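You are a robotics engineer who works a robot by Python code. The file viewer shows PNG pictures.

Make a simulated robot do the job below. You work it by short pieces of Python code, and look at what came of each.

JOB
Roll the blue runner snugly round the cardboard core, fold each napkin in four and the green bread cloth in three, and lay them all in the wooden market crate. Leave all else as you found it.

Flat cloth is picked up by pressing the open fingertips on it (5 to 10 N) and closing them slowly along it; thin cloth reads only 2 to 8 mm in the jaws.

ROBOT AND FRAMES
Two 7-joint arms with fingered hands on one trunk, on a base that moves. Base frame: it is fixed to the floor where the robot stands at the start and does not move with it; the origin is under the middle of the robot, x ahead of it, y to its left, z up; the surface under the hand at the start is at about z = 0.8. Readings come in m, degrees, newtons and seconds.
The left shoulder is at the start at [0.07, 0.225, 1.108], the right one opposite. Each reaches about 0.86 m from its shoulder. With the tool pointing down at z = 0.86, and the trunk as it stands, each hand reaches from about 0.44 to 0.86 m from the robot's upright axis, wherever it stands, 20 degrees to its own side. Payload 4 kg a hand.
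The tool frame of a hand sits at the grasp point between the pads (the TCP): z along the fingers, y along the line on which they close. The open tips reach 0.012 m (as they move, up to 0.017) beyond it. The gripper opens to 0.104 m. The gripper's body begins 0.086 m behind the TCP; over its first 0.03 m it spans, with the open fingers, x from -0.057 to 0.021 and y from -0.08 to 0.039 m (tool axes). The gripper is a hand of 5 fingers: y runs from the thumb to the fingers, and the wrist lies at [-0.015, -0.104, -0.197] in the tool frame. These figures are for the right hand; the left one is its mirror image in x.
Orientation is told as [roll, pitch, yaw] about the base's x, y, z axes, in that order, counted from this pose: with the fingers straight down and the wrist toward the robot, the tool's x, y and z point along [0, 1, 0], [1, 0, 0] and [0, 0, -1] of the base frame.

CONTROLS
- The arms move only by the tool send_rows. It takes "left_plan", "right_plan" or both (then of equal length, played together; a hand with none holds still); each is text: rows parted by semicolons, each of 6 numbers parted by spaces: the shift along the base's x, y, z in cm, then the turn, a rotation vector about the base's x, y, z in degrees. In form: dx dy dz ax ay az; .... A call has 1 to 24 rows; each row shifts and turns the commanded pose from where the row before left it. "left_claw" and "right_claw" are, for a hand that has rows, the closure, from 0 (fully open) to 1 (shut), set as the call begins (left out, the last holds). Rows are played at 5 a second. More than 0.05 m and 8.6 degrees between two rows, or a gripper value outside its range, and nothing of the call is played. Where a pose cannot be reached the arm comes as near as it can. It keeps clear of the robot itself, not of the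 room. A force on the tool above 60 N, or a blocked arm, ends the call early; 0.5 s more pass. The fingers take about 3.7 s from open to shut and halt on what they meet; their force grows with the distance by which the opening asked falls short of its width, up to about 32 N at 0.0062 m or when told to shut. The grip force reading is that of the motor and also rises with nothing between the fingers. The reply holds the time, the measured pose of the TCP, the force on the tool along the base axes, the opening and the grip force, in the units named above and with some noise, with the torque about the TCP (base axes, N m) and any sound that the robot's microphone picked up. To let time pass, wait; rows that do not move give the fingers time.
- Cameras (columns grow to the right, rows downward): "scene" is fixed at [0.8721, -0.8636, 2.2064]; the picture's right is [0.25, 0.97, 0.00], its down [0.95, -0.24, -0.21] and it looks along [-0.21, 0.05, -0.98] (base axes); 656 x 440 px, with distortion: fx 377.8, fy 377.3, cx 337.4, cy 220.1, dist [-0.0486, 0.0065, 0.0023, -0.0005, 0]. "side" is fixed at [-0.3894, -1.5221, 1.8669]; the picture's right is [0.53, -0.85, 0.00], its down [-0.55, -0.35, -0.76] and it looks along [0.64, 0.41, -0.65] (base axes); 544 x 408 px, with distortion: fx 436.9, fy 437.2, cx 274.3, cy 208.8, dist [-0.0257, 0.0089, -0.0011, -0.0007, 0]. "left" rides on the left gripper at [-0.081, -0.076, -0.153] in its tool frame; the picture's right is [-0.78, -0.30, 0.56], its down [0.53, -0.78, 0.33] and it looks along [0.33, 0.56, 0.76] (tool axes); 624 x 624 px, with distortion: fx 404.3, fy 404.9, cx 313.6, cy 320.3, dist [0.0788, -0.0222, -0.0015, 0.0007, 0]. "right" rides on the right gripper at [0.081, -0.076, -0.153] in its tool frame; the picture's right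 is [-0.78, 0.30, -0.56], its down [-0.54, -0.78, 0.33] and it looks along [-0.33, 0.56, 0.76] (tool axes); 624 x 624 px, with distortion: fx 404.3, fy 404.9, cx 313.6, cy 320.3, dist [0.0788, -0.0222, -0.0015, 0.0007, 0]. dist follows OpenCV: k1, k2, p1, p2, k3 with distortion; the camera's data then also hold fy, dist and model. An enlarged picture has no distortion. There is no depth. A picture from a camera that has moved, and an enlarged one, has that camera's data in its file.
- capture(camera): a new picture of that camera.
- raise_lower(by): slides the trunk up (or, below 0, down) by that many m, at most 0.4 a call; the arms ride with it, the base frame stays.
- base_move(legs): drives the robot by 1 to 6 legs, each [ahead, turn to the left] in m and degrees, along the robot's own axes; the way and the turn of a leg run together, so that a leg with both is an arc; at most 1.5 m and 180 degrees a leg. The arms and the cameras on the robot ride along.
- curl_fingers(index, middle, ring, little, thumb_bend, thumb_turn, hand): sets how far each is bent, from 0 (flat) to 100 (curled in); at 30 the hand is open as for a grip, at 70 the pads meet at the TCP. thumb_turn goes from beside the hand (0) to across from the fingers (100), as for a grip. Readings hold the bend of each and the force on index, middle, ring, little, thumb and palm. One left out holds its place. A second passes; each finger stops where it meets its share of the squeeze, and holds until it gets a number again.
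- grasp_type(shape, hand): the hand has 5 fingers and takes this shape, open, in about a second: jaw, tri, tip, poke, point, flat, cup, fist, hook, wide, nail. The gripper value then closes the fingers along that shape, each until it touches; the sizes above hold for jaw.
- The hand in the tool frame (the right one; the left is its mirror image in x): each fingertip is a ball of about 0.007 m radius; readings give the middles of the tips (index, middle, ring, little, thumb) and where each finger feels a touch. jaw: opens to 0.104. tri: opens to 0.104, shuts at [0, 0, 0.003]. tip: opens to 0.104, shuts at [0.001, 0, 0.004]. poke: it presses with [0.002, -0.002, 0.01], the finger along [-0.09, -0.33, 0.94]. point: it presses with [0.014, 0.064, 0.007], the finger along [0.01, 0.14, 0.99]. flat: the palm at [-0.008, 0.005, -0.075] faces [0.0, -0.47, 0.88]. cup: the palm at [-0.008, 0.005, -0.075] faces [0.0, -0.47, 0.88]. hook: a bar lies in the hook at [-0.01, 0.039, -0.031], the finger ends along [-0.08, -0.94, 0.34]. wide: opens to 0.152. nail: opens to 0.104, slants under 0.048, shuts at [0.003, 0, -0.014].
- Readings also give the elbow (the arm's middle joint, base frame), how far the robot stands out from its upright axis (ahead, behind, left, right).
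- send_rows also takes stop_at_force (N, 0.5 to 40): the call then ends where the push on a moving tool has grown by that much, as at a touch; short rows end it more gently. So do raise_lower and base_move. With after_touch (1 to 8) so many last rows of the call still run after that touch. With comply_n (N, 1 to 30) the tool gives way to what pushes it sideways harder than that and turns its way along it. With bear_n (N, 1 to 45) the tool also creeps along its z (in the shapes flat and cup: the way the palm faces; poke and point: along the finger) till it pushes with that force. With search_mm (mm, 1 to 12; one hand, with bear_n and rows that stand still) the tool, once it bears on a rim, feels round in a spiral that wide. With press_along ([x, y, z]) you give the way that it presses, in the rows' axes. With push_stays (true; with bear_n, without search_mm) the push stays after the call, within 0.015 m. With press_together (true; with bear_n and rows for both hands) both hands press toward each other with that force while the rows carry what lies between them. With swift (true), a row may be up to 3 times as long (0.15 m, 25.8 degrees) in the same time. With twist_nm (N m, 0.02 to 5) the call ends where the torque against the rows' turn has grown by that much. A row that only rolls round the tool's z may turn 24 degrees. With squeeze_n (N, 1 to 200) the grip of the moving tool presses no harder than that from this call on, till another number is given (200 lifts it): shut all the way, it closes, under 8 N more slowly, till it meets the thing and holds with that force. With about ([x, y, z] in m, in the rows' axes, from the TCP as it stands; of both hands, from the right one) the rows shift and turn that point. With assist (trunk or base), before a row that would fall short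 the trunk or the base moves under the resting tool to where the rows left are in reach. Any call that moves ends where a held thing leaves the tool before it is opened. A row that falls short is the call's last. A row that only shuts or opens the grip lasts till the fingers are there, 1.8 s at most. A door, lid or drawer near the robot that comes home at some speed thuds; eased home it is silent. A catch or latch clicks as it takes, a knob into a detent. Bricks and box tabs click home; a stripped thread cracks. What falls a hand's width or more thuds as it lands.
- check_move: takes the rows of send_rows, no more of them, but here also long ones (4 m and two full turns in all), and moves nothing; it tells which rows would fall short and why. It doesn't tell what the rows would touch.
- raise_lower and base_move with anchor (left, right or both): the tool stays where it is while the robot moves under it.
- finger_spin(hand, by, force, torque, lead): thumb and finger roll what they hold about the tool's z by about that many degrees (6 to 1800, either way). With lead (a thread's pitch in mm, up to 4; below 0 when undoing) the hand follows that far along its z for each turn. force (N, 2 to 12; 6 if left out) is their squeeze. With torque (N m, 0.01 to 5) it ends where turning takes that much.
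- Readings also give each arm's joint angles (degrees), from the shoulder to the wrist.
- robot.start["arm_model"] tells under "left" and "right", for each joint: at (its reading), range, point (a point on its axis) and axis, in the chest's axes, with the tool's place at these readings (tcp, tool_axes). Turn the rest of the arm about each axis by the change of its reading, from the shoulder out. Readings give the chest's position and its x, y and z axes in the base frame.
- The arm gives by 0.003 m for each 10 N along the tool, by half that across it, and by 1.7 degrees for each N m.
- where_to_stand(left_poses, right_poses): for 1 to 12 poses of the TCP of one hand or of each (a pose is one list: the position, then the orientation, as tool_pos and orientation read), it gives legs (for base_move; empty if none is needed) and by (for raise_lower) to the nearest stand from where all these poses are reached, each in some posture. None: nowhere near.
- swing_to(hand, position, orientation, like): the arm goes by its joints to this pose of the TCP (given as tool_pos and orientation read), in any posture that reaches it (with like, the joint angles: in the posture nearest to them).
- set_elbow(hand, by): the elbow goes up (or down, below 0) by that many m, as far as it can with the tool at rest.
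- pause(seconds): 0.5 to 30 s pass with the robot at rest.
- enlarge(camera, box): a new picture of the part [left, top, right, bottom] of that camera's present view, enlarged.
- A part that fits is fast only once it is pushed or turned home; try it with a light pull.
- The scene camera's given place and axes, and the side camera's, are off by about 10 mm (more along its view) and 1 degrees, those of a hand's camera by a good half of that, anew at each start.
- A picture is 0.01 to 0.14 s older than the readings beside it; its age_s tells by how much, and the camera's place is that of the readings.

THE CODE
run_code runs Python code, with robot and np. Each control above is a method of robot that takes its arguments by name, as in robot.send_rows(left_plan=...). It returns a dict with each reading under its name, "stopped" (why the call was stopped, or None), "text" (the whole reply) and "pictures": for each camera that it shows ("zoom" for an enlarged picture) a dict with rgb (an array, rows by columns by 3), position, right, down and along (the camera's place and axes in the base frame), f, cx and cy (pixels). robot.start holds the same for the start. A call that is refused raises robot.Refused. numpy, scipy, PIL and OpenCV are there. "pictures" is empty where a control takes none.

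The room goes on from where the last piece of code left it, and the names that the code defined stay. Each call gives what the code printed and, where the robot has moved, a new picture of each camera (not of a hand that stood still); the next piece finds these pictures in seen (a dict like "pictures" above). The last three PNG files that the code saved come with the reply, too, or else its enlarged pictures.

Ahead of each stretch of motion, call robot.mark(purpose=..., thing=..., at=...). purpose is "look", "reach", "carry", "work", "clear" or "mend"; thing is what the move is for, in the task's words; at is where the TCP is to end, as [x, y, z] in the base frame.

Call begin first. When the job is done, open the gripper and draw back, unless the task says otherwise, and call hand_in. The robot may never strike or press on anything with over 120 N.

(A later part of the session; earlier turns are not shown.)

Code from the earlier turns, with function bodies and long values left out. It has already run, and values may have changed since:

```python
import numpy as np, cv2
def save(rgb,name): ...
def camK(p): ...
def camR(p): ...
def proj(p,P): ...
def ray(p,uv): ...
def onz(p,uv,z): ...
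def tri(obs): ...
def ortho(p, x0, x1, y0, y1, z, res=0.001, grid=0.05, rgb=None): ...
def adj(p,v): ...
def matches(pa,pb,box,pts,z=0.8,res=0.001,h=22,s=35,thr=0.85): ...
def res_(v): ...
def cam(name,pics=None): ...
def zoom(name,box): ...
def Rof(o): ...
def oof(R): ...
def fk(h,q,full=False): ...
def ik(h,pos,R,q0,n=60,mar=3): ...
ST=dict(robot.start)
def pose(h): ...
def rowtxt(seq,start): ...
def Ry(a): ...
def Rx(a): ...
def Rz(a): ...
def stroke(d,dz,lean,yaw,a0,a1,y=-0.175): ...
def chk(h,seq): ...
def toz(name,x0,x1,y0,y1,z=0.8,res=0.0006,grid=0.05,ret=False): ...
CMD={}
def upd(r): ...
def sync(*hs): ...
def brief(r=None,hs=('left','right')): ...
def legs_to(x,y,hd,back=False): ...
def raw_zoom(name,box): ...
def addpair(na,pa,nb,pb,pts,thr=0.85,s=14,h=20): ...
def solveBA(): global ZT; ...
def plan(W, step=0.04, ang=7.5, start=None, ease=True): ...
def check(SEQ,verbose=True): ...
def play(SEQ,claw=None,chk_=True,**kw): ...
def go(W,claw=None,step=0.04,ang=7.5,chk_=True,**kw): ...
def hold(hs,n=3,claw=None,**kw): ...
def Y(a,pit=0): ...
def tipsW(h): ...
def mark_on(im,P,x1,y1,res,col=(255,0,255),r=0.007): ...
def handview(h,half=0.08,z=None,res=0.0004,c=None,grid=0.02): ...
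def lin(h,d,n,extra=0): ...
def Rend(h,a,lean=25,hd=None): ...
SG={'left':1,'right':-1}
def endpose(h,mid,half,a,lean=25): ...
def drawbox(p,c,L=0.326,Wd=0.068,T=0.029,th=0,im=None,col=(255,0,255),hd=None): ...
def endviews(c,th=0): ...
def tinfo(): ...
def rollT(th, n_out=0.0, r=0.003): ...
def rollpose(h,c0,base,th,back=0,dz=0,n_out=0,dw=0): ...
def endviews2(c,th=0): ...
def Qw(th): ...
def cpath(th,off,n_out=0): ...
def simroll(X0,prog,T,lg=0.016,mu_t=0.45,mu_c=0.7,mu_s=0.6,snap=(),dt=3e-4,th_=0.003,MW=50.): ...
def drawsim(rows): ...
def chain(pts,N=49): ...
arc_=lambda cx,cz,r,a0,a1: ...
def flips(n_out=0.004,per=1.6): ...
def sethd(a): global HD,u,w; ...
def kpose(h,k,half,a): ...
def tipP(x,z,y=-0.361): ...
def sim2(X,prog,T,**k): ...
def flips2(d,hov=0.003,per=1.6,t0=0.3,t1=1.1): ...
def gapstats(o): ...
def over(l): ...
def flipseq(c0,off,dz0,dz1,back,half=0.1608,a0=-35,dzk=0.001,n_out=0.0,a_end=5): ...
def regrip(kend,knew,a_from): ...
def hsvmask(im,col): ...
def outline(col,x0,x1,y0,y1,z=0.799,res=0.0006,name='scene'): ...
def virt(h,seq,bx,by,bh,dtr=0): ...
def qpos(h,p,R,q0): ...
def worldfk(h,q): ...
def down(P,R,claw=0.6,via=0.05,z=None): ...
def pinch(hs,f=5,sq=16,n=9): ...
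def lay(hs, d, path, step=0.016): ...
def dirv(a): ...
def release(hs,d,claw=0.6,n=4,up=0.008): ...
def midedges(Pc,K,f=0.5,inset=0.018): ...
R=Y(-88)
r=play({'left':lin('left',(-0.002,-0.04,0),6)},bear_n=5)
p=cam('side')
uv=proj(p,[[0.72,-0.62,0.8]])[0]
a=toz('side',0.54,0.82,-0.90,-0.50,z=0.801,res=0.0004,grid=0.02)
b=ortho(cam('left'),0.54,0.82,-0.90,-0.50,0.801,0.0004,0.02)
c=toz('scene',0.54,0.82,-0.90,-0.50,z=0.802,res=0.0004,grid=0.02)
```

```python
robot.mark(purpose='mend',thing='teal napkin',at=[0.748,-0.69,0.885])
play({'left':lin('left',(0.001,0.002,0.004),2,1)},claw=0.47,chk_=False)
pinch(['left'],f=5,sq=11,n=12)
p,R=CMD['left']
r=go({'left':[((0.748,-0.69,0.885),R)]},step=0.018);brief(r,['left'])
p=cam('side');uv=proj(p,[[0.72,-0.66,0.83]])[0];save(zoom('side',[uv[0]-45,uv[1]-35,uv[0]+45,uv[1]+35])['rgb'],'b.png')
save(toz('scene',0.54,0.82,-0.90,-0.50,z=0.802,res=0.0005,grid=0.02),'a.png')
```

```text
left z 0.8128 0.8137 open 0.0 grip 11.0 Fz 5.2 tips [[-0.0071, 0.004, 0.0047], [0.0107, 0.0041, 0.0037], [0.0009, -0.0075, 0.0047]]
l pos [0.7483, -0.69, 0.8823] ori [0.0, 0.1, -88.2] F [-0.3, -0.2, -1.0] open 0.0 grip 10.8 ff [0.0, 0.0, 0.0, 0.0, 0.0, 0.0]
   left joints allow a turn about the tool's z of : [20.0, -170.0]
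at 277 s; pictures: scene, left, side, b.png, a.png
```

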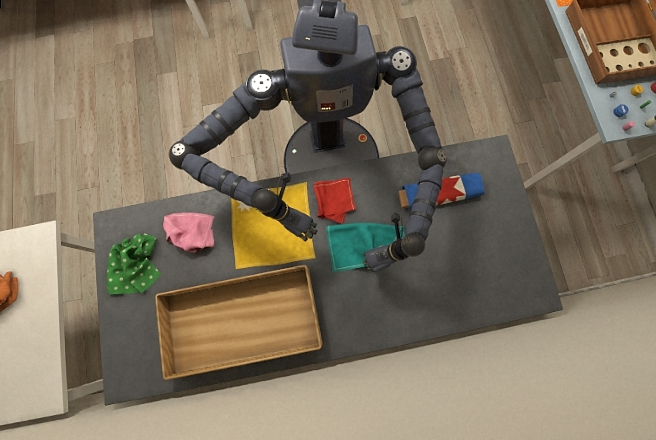

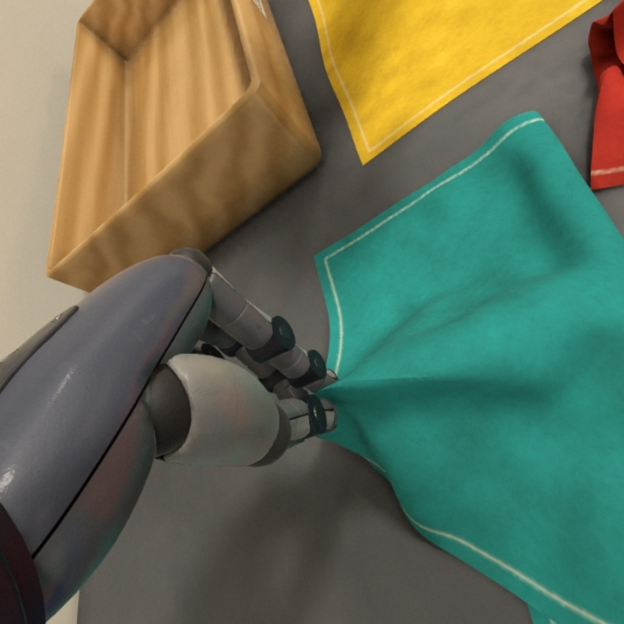

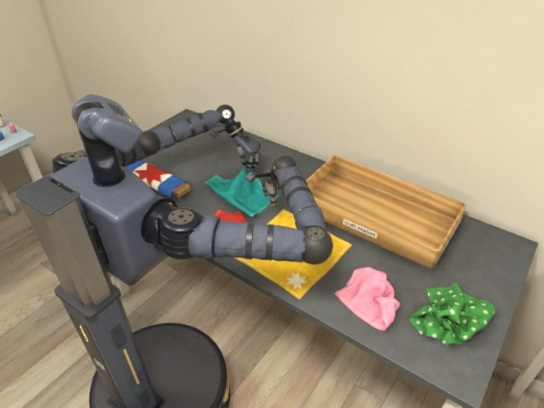

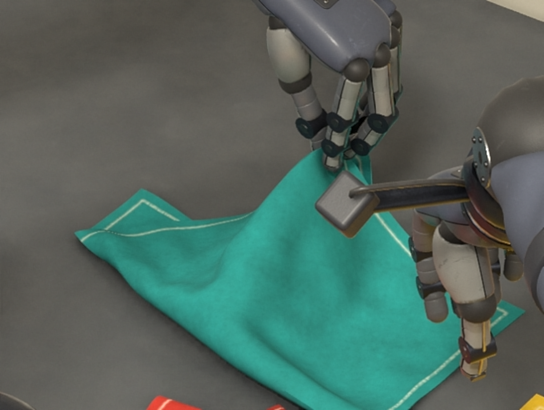

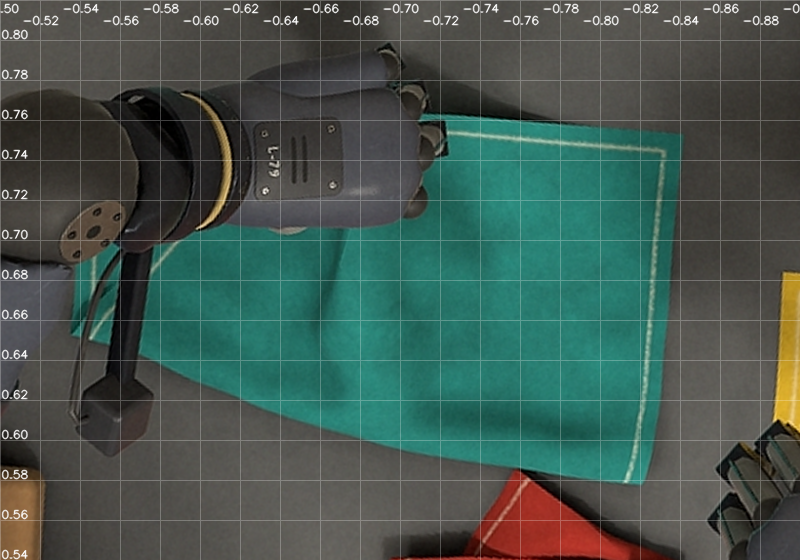

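```python
a=zoom('left',[290,380,560,624])['rgb'];b=cam('right')['rgb']
save(np.hstack([a,b]),'a.png')
uv=proj(cam('right'),[[0.74,-0.68,0.83]])[0];print(uv)
save(zoom('right',[uv[0]-90,uv[1]-90,uv[0]+90,uv[1]+90])['rgb'],'b.png')
```

```text
[319.92056546 159.40597539]
at 277 s; pictures: a.png, b.png
```

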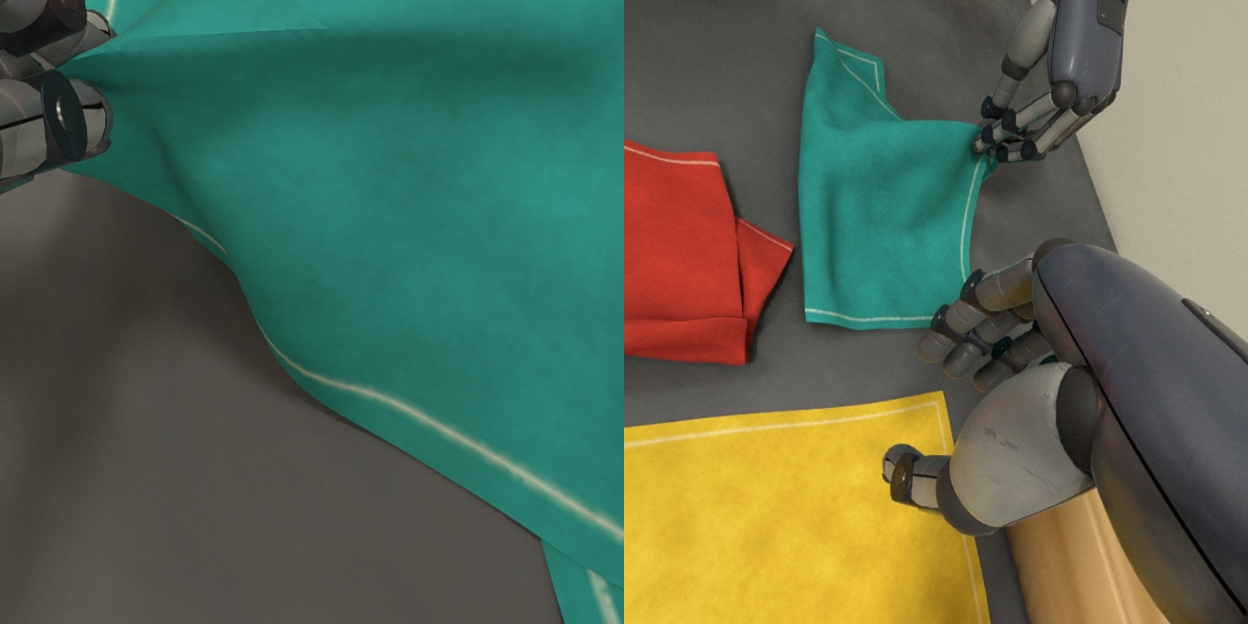

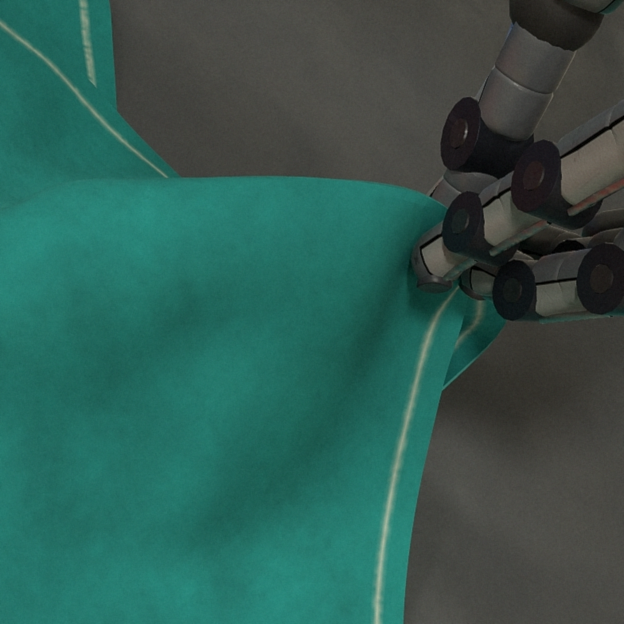

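```python
robot.mark(purpose='mend',thing='teal napkin',at=[0.75,-0.672,0.918])
r=go({'left':[((0.75,-0.672,0.918),Y(-62))]},step=0.014,ang=6);brief(r,['left'])
p=cam('side');uv=proj(p,[[0.72,-0.66,0.83]])[0];save(zoom('side',[uv[0]-45,uv[1]-35,uv[0]+45,uv[1]+35])['rgb'],'b.png')
save(toz('scene',0.54,0.82,-0.90,-0.50,z=0.802,res=0.0005,grid=0.02),'a.png')
save(cam('right')['rgb'],'c.png')
```

```text
l pos [0.7504, -0.6723, 0.9151] ori [0.0, 0.2, -62.0] F [-0.1, -0.2, 0.2] open 0.0 grip 11.2 ff [0.1, 0.0, 0.0, 0.0, 0.1, 0.1]
   left joints allow a turn about the tool's z of : [50.0, -150.0]
at 279 s; pictures: scene, left, side, b.png, a.png, c.png
```

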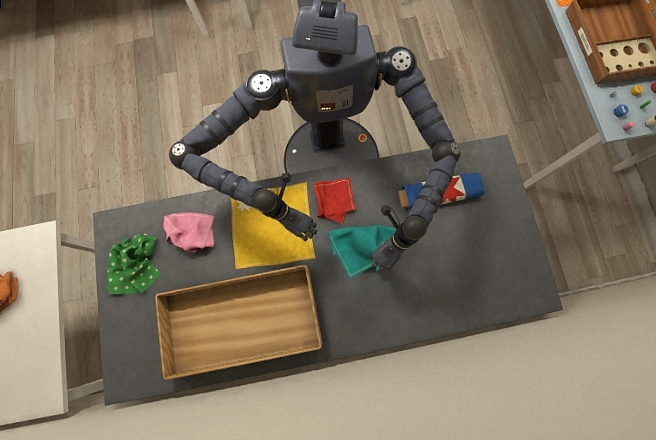

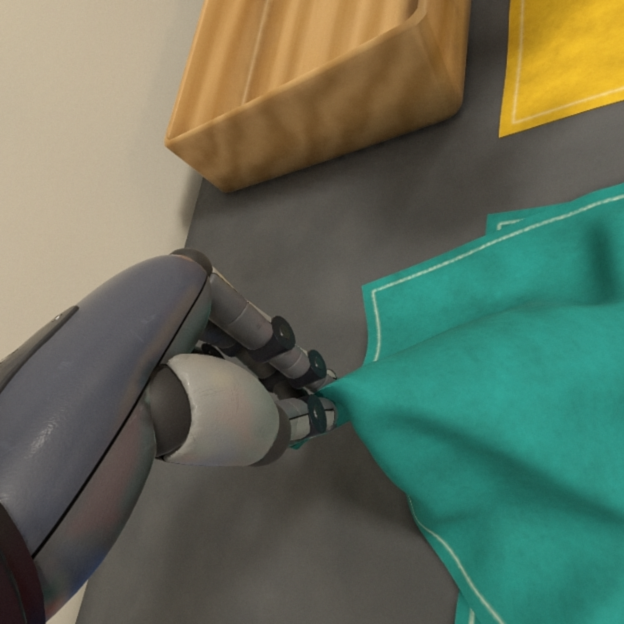

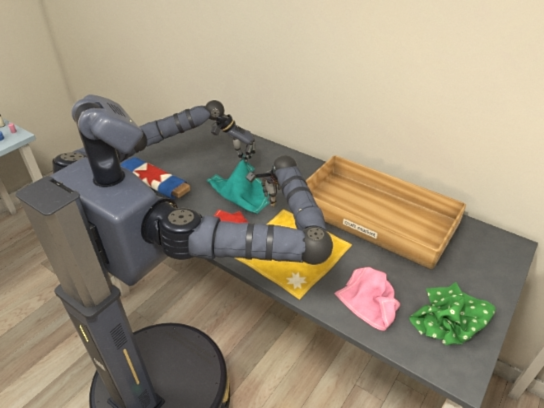

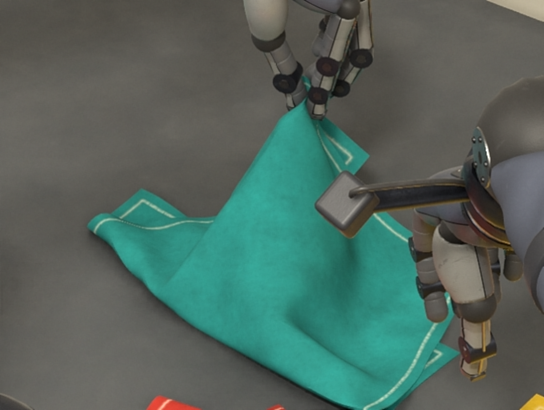

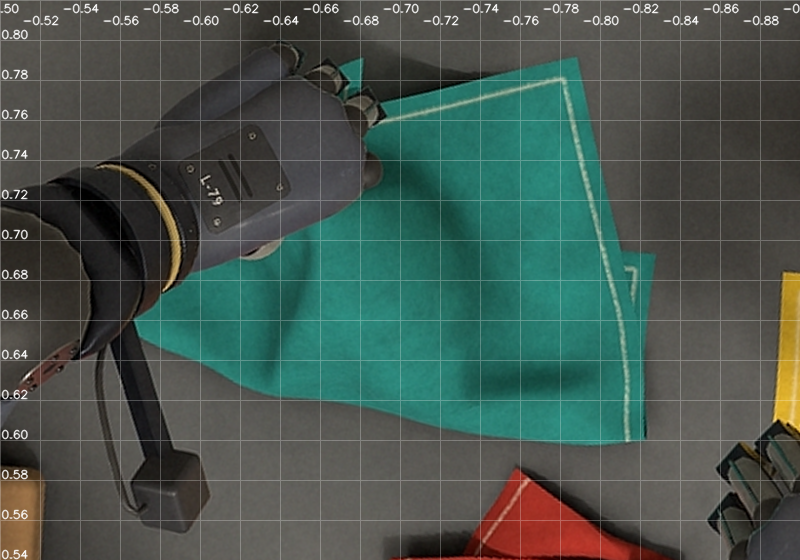

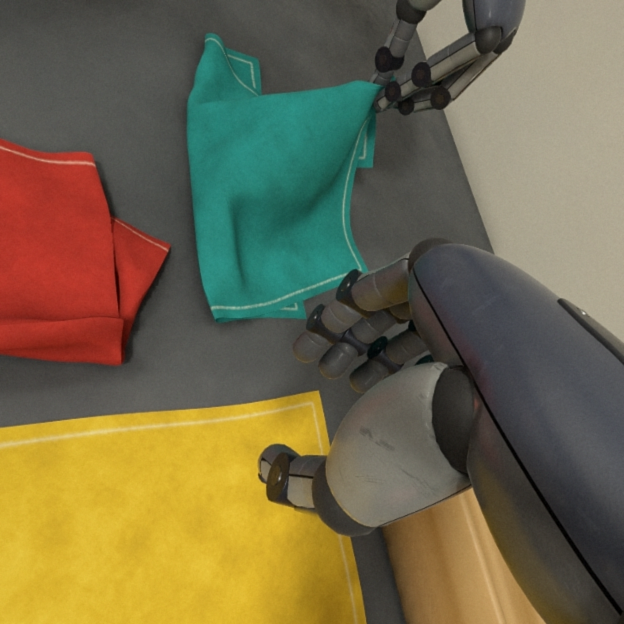

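```python
robot.mark(purpose='mend',thing='teal napkin',at=[0.742,-0.712,0.845])
r=go({'left':[((0.775,-0.664,0.895),Y(-62,8)),((0.762,-0.682,0.868),Y(-66,12)),((0.742,-0.712,0.848),Y(-70,12))]},step=0.012,ang=5);brief(r,['left'])
p=cam('side');uv=proj(p,[[0.72,-0.66,0.83]])[0];save(zoom('side',[uv[0]-45,uv[1]-35,uv[0]+45,uv[1]+35])['rgb'],'b.png')
save(toz('scene',0.54,0.84,-0.90,-0.50,z=0.802,res=0.0005,grid=0.02),'a.png')
save(cam('right')['rgb'],'c.png')
```

```text
l pos [0.7424, -0.7119, 0.8449] ori [-0.1, 12.5, -70.0] F [-0.1, 0.0, 0.6] open 0.0 grip 11.0 ff [0.0, 0.0, 0.1, 0.1, 0.0, 0.1]
   left joints allow a turn about the tool's z of : [20.0, -120.0]
at 281 s; pictures: scene, left, side, b.png, a.png, c.png
```

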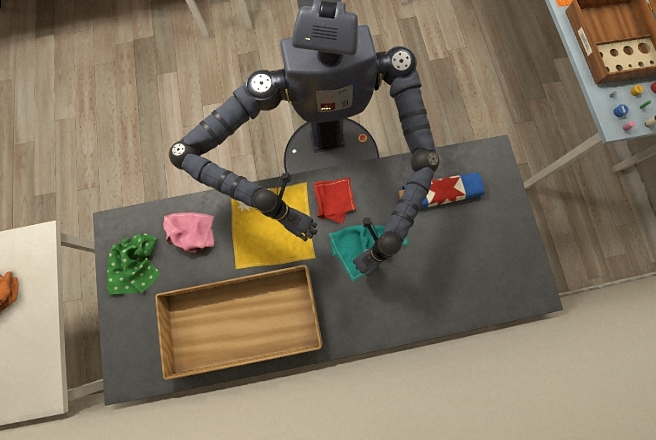

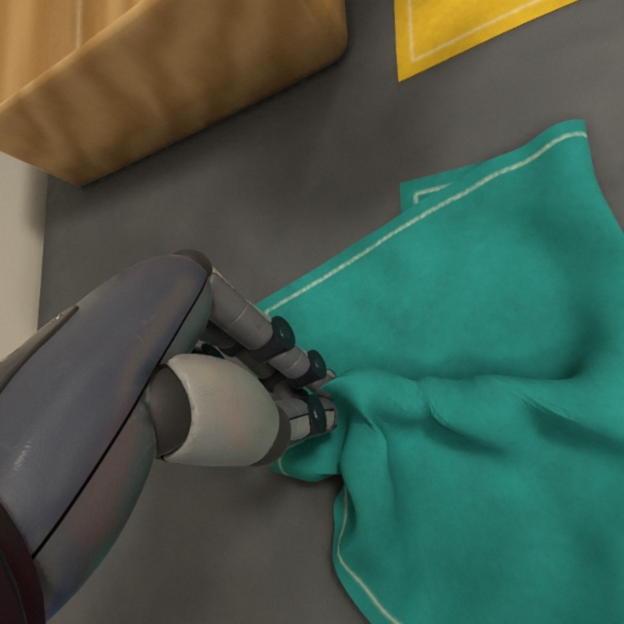

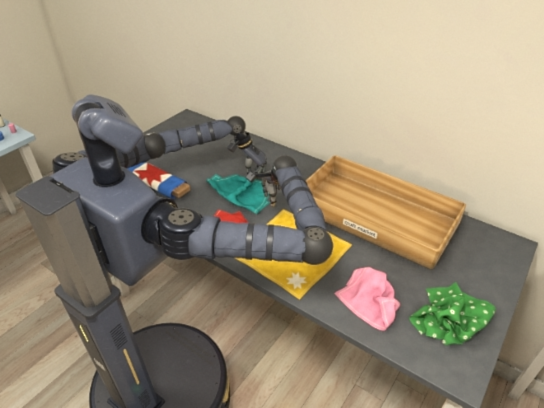

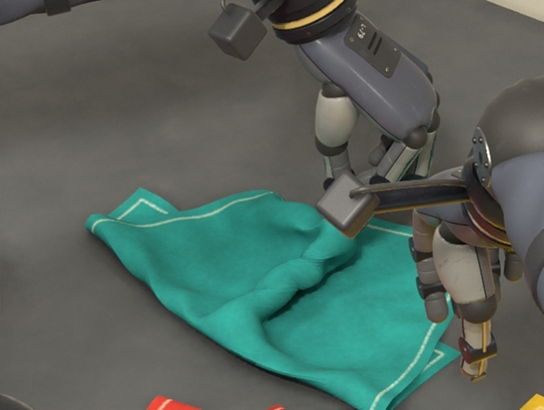

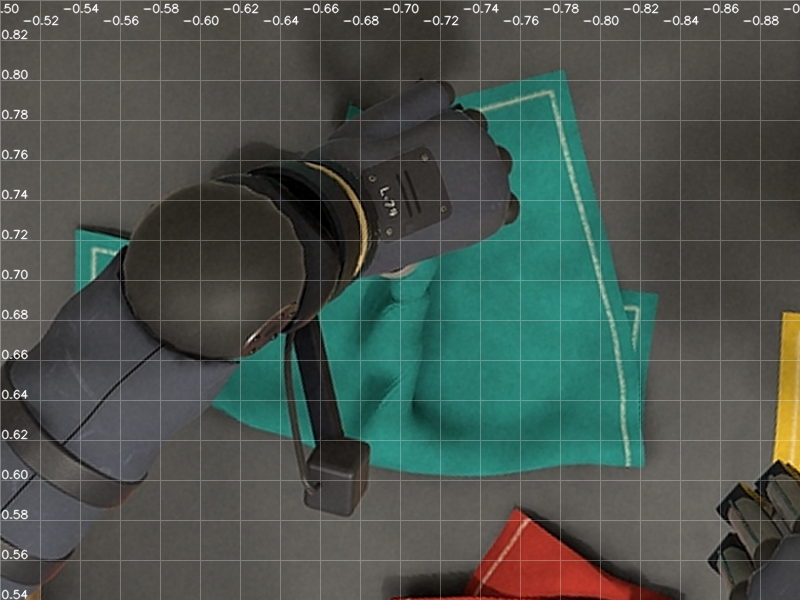

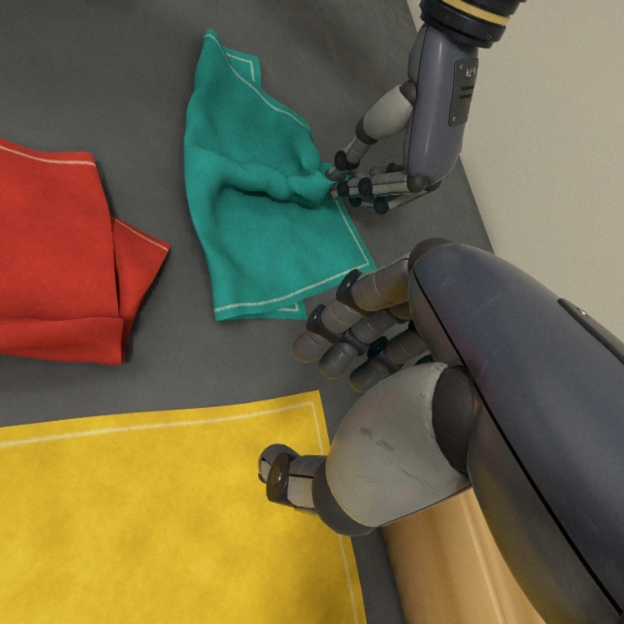

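```python
a=zoom('left',[230,370,420,560])['rgb'];b=zoom('right',[280,120,400,240])['rgb']
save(np.hstack([a,b]),'a.png')
print(onz(cam('left'),[272,468],0.802))
```

```text
[[ 0.79541924 -0.67745043  0.802     ]]
at 281 s; pictures: a.png
```

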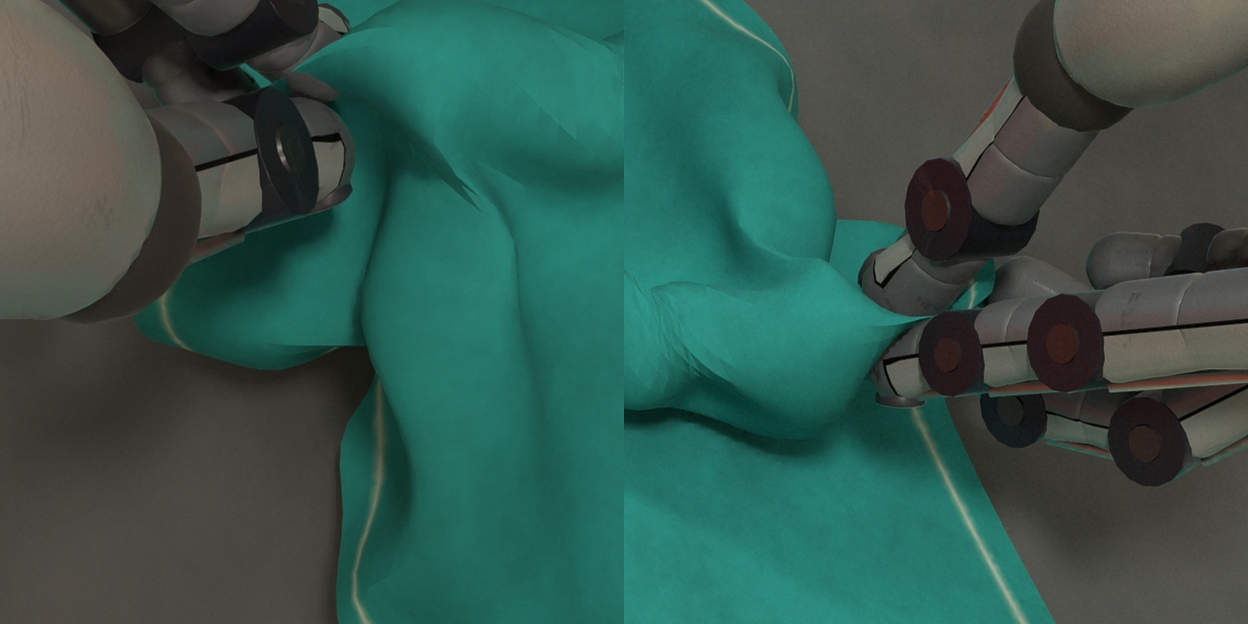

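```python
robot.mark(purpose='mend',thing='teal napkin',at=[0.595,-0.655,0.87])
r=go({'left':[((0.715,-0.69,0.915),Y(-75,4)),((0.64,-0.665,0.93),Y(-80)),((0.59,-0.655,0.885),Y(-85))]},step=0.022,ang=5);brief(r,['left'])
p=cam('side');uv=proj(p,[[0.66,-0.68,0.83]])[0];save(zoom('side',[uv[0]-50,uv[1]-38,uv[0]+50,uv[1]+38])['rgb'],'b.png')
save(toz('scene',0.48,0.84,-0.90,-0.48,z=0.802,res=0.0005,grid=0.02),'a.png')
save(cam('right')['rgb'],'c.png')
```

```text
l pos [0.5901, -0.6552, 0.8818] ori [0.1, 0.2, -84.7] F [1.0, 0.1, -0.2] open 0.0 grip 11.3 ff [0.1, 0.0, 0.1, 0.0, 0.0, 0.1]
   left joints allow a turn about the tool's z of : [160.0, -200.0]
at 284 s; pictures: scene, left, side, b.png, a.png, c.png
```

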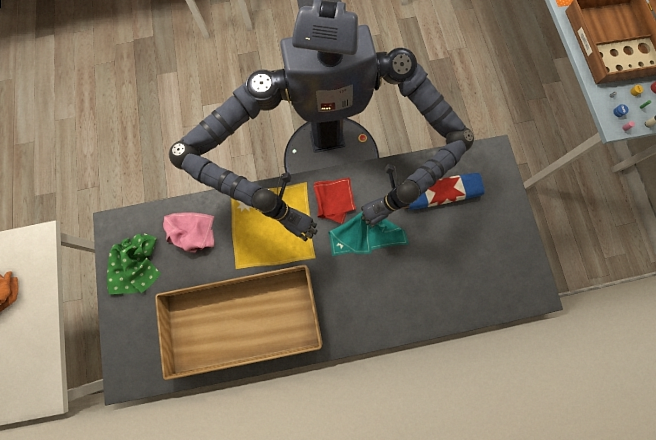

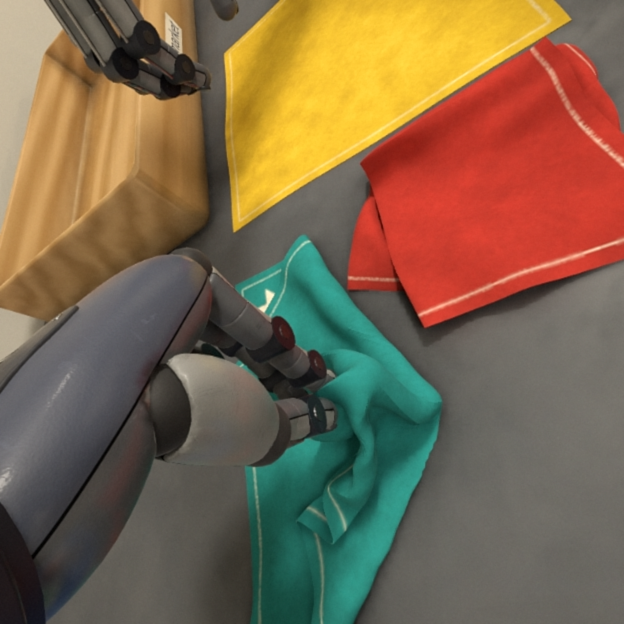

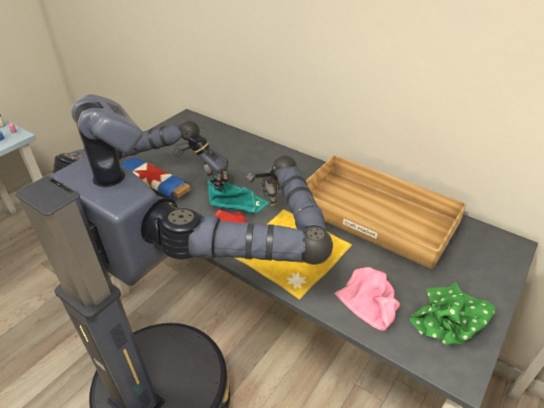

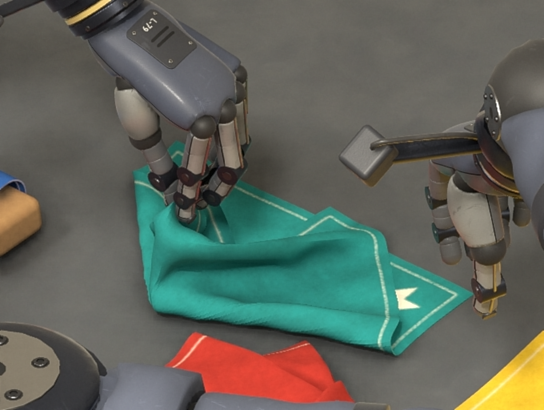

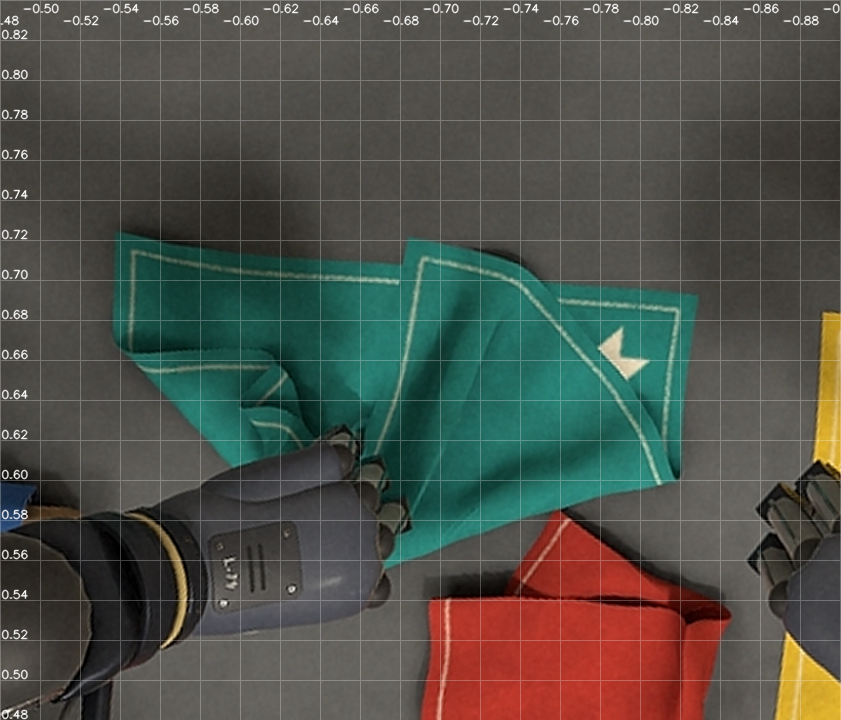

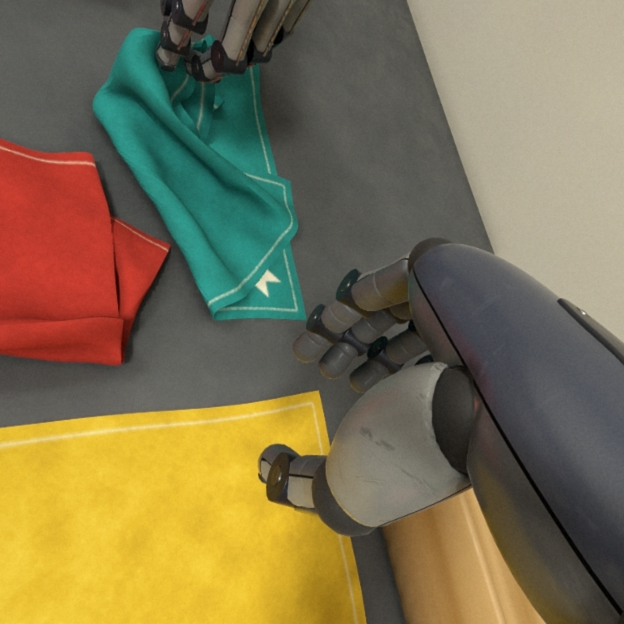

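```python
robot.mark(purpose='mend',thing='teal napkin',at=[0.545,-0.64,0.86])
go({'left':[((0.545,-0.638,0.862),Y(-85))]},step=0.02)
r=play({'left':lin('left',(0,0,0.006),4)},claw=0.51,chk_=False)
robot.mark(purpose='reach',thing='teal napkin',at=[0.695,-0.57,0.85])
r=go({'left':[((0.57,-0.62,0.895),Y(-80)),((0.66,-0.58,0.885),Y(-62)),((0.695,-0.568,0.845),Y(-55))],
      'right':[((0.60,-0.87,0.92),Y(50)),((0.645,-0.815,0.885),Y(47)),((0.667,-0.794,0.845),Y(45))]},claw={'left':None,'right':0.51});brief(r)
save(np.hstack([handview('left',0.07,z=0.8005),handview('right',0.07,z=0.8005)]),'a.png')
save(toz('scene',0.48,0.84,-0.90,-0.48,z=0.802,res=0.0005,grid=0.02),'b.png')
```

```text
l pos [0.6952, -0.5684, 0.8416] ori [-0.3, 0.3, -55.0] F [0.4, 0.2, 0.4] open 0.0498 grip 0.0 ff [0.0, 0.0, 0.0, 0.1, 0.1, 0.0]
r pos [0.6673, -0.7937, 0.8451] ori [0.0, 0.1, 45.0] F [0.4, -1.5, -0.7] open 0.0488 grip 0.0 ff [0.1, 0.0, 0.1, 0.0, 0.1, 0.0]
   left joints allow a turn about the tool's z of : [140.0, -190.0]
   right joints allow a turn about the tool's z of : [180.0, -150.0]
at 288 s; pictures: scene, right, left, side, a.png, b.png
```

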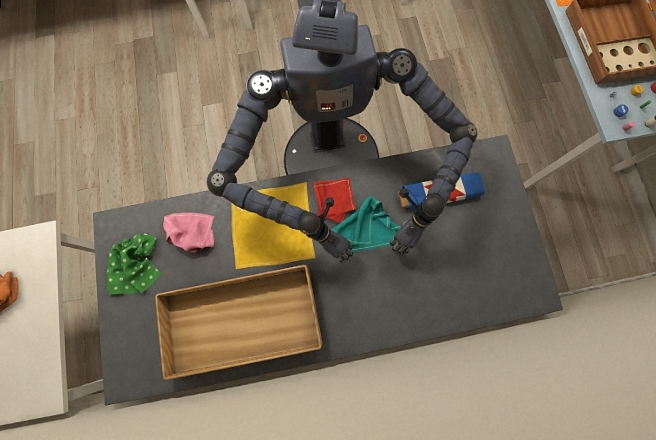

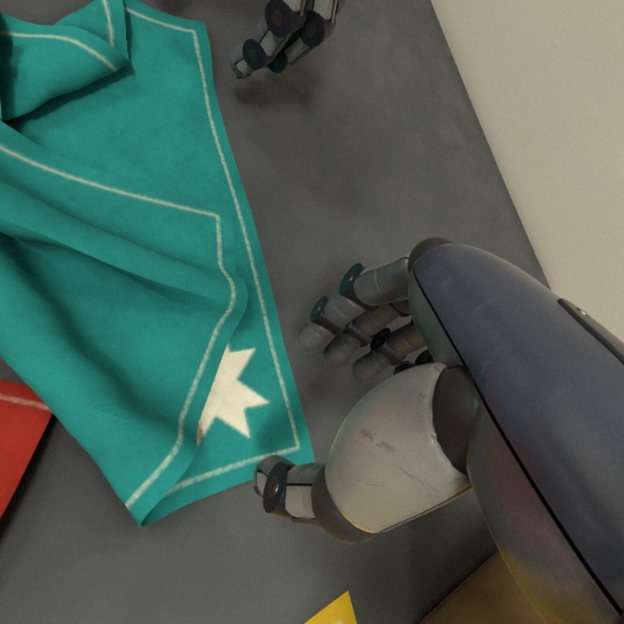

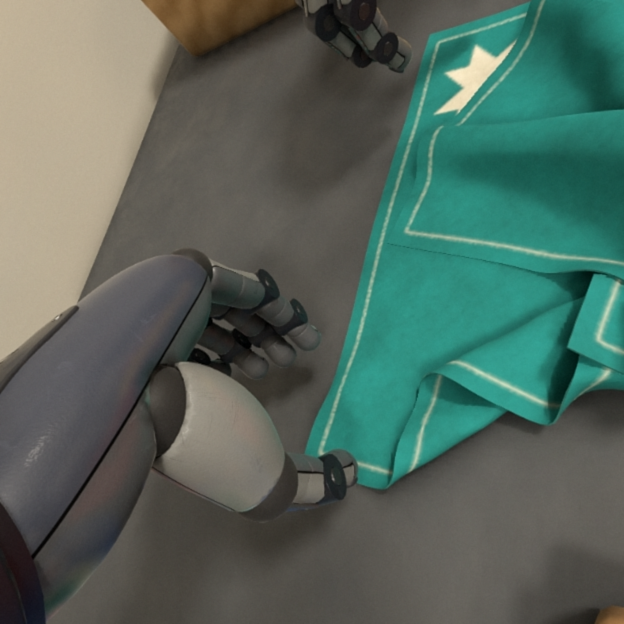

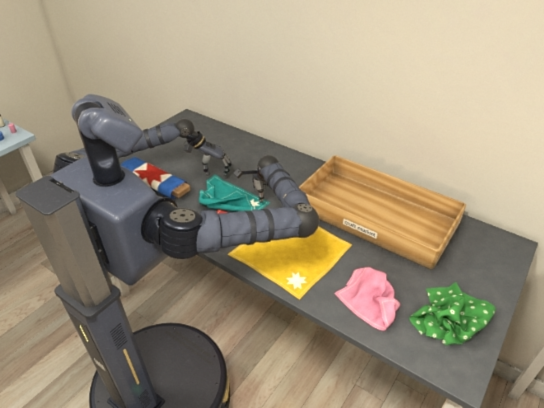

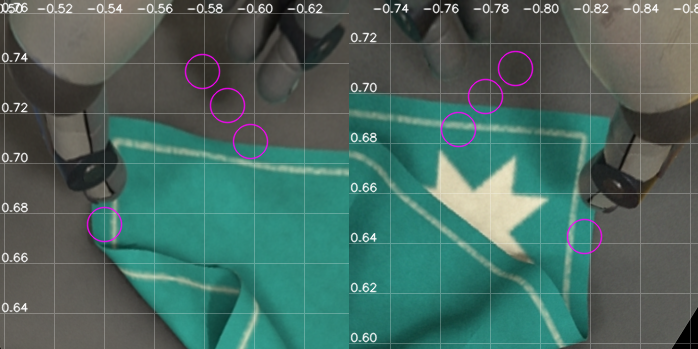

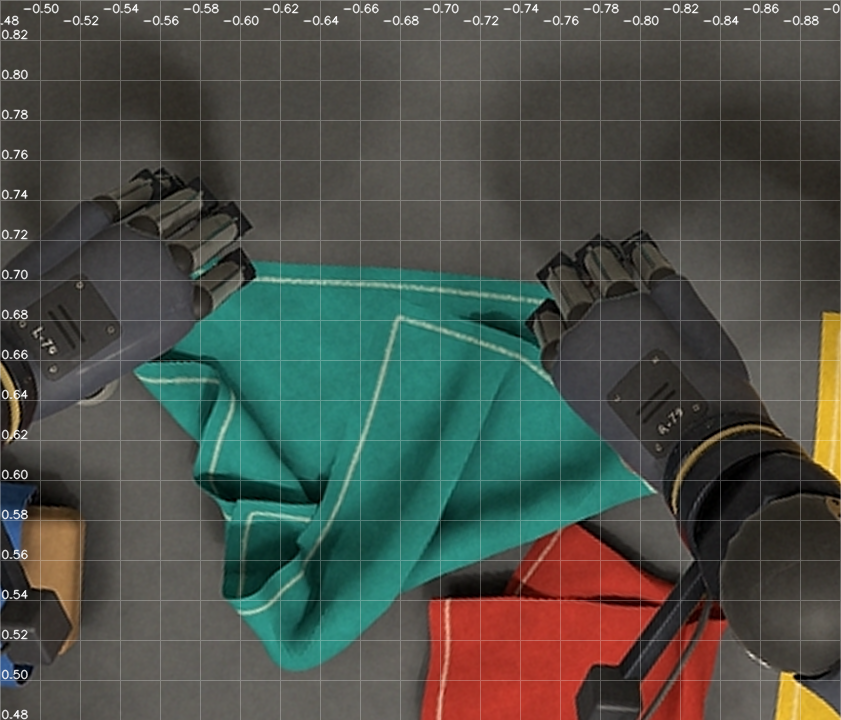

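```python
def pinch2(sh,f=5,sq=11,n=9,extra=3):
    hs=list(sh)
    hold(hs,4,bear_n=f); z={h:ST[h+'_tool_pos'][2] for h in hs}; sync(*hs)
    r=play({h:lin(h,sh[h],n,extra) for h in hs},claw=1.0,chk_=False,bear_n=f,squeeze_n=sq)
    for h in hs: print(h,'z',z[h],ST[h+'_tool_pos'],'open',ST[h+'_opening'],'grip',ST[h+'_grip_force'],'Fz',ST[h+'_ft_force'][2],'tips',[ST[h+'_fingertips'][i] for i in (0,1,4)])
    sync(*hs); return r
def sideview(c,w=50,h=38,name='b.png'):
    p=cam('side');uv=proj(p,[c])[0];im=zoom('side',[uv[0]-w,uv[1]-h,uv[0]+w,uv[1]+h])['rgb']
    if name: save(im,name)
    return im
robot.mark(purpose='reach',thing='teal napkin',at=[0.6915,-0.5715,0.813])
go({'left':[((0.6915,-0.5715,0.828),Y(-63)),((0.6915,-0.5715,0.817),Y(-63))],'right':[((0.667,-0.7895,0.826),Y(51)),((0.667,-0.7895,0.816),Y(51))]},step=0.02)
e=dirv(84)
pinch2({'left':-0.022*e,'right':0.022*e})
robot.mark(purpose='work',thing='teal napkin',at=[0.68,-0.68,0.87])
r=go({h:[(CMD[h][0]+[-0.006,0,0.055],CMD[h][1])] for h in SG},step=0.018);brief(r)
sideview([0.66,-0.68,0.83])
save(toz('scene',0.48,0.84,-0.90,-0.48,z=0.83,res=0.0005,grid=0.02),'a.png')
```

```text
left z 0.8127 [0.6889, -0.5946, 0.8127] open 0.0 grip 11.3 Fz 4.3 tips [[-0.0056, 0.0033, 0.0033], [0.0092, -0.0006, 0.0045], [0.0008, -0.0038, 0.0024]]
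right z 0.8122 [0.6696, -0.7688, 0.813] open 0.0 grip 11.4 Fz 3.9 tips [[0.007, 0.003, 0.0036], [-0.0122, 0.0038, 0.0037], [-0.0014, -0.0091, 0.0038]]
l pos [0.6828, -0.5941, 0.8657] ori [-0.2, 0.3, -62.9] F [-0.3, 0.4, -0.4] open 0.0 grip 3.1 ff [0.0, 0.0, 0.1, 0.0, 0.0, 0.0]
r pos [0.6633, -0.7689, 0.8649] ori [0.0, 0.1, 51.1] F [0.5, -0.9, -1.3] open 0.0 grip 11.6 ff [0.0, 0.1, 0.1, 0.0, 0.1, 0.0]
   left joints allow a turn about the tool's z of : [140.0, -190.0]
   right joints allow a turn about the tool's z of : [180.0, -150.0]
at 295 s; pictures: scene, right, left, side, b.png, a.png
```

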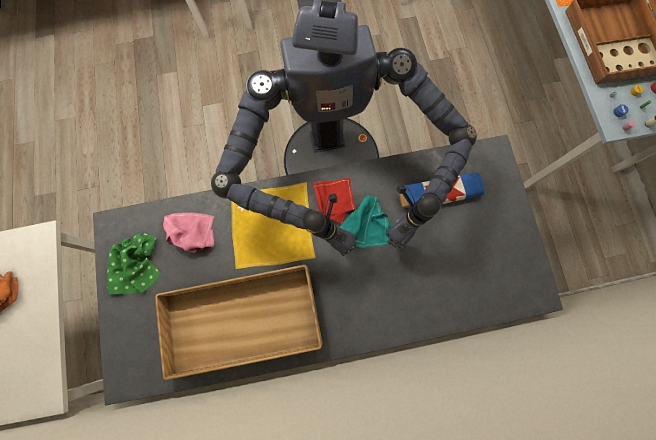

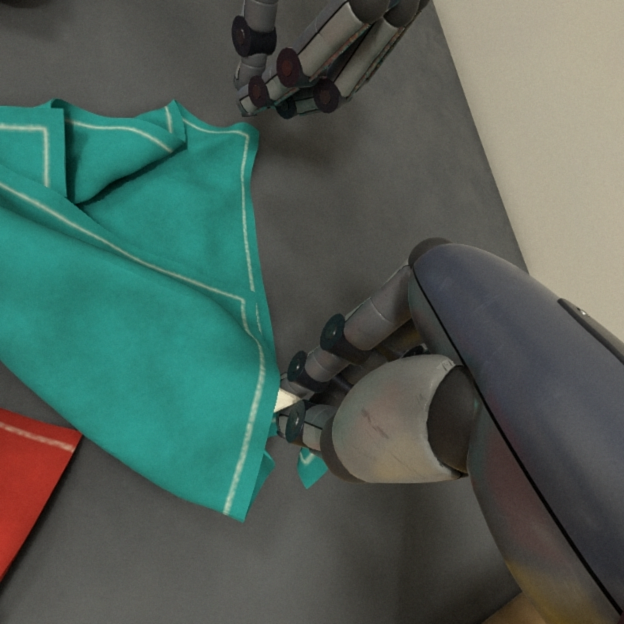

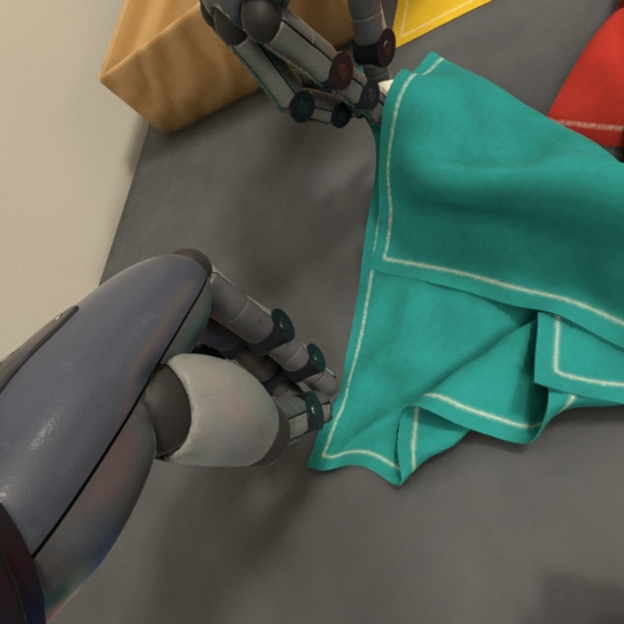

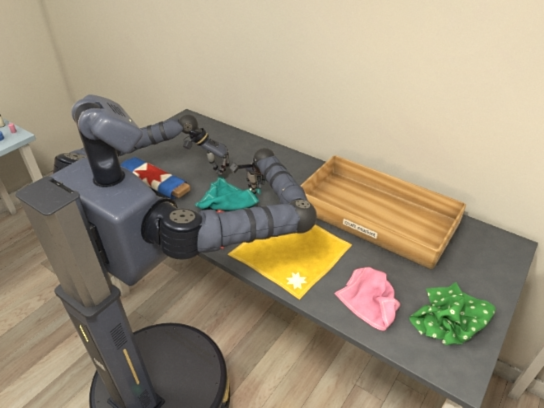

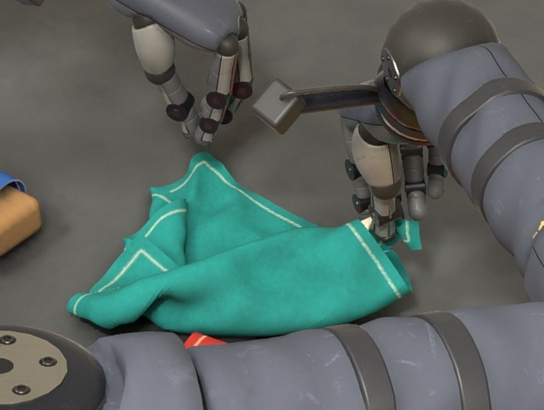

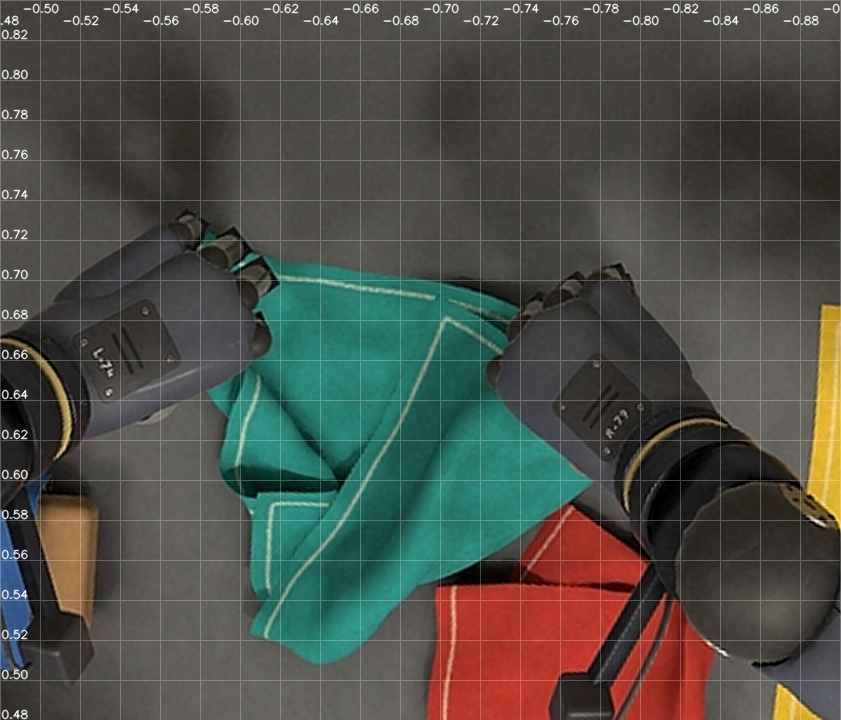

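```python
pl=cam('left');pr=cam('right')
print(tri([(pl,[308,466]),(pr,[258,125])]))
print(onz(pl,[[308,466],[400,485],[340,400],[352,340],[365,280],[417,402],[350,465]],0.8005))
save(np.hstack([ortho(pl,0.60,0.76,-0.70,-0.52,0.8005,0.0003,0.02),ortho(pr,0.60,0.76,-0.70,-0.52,0.8005,0.0003,0.02)]),'a.png')
save(zoom('right',[220,350,360,500])['rgb'],'b.png')
```

```text
(array([ 0.72241482, -0.56470386,  0.80462759]), [0.0018149960409293488, 0.0018149960409292426])
[[ 0.72305368 -0.56455805  0.8005    ]
 [ 0.66313701 -0.56008569  0.8005    ]
 [ 0.70335001 -0.6046942   0.8005    ]
 [ 0.69741286 -0.643494    0.8005    ]
 [ 0.69035649 -0.68530003  0.8005    ]
 [ 0.65378003 -0.60347247  0.8005    ]
 [ 0.69372863 -0.56742007  0.8005    ]]
at 296 s; pictures: a.png, b.png
```

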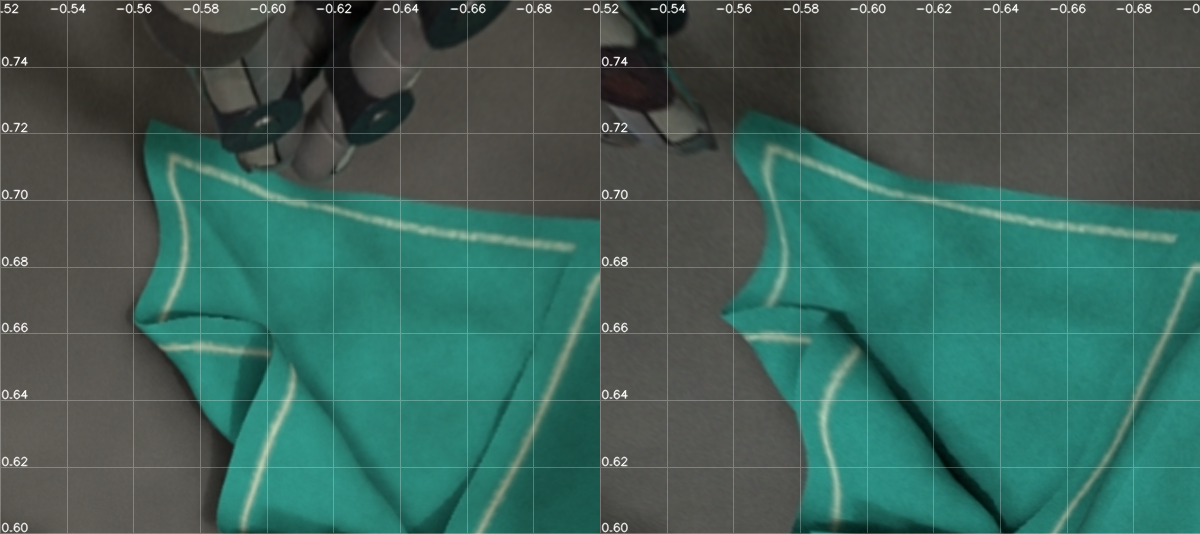

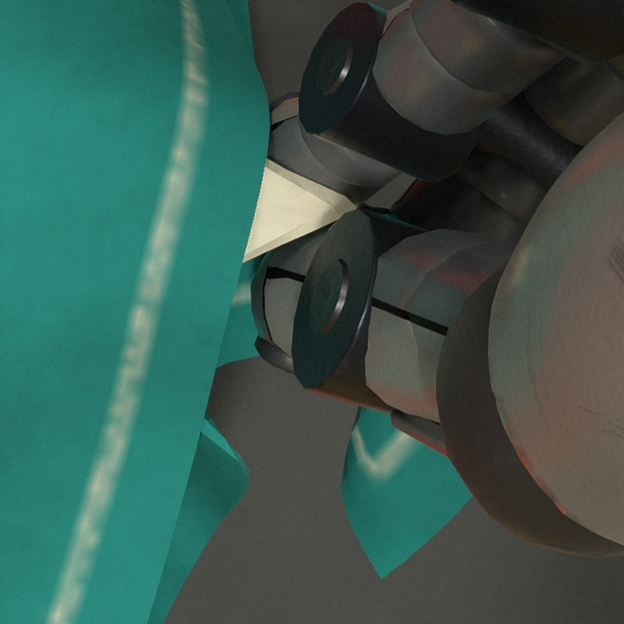

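```python
robot.mark(purpose='mend',thing='teal napkin',at=[0.685,-0.612,0.813])
pr_,Rr=CMD['right']
go({'left':[((0.684,-0.606,0.852),Y(-74)),((0.685,-0.612,0.83),Y(-80)),((0.685,-0.612,0.818),Y(-80))],
    'right':[(pr_+[0,0.004,-0.012],Rr),(pr_+[0.002,0.010,-0.03],Rr),(pr_+[0.002,0.012,-0.036],Rr)]},claw={'left':0.45},step=0.006,ang=2.5)
print(ST['left_opening'])
save(handview('left',0.07,z=0.8005),'c.png')
pinch(['left'],f=6,sq=11,n=13)
save(zoom('left',[230,320,420,500])['rgb'],'b.png')
```

```text
0.0581
left z 0.8124 0.8136 open 0.0 grip 10.7 Fz 6.6 tips [[-0.0053, 0.0037, 0.0047], [0.0109, 0.0026, 0.0044], [0.0005, -0.0109, 0.0038]]
at 306 s; pictures: scene, right, left, side, c.png, b.png
```

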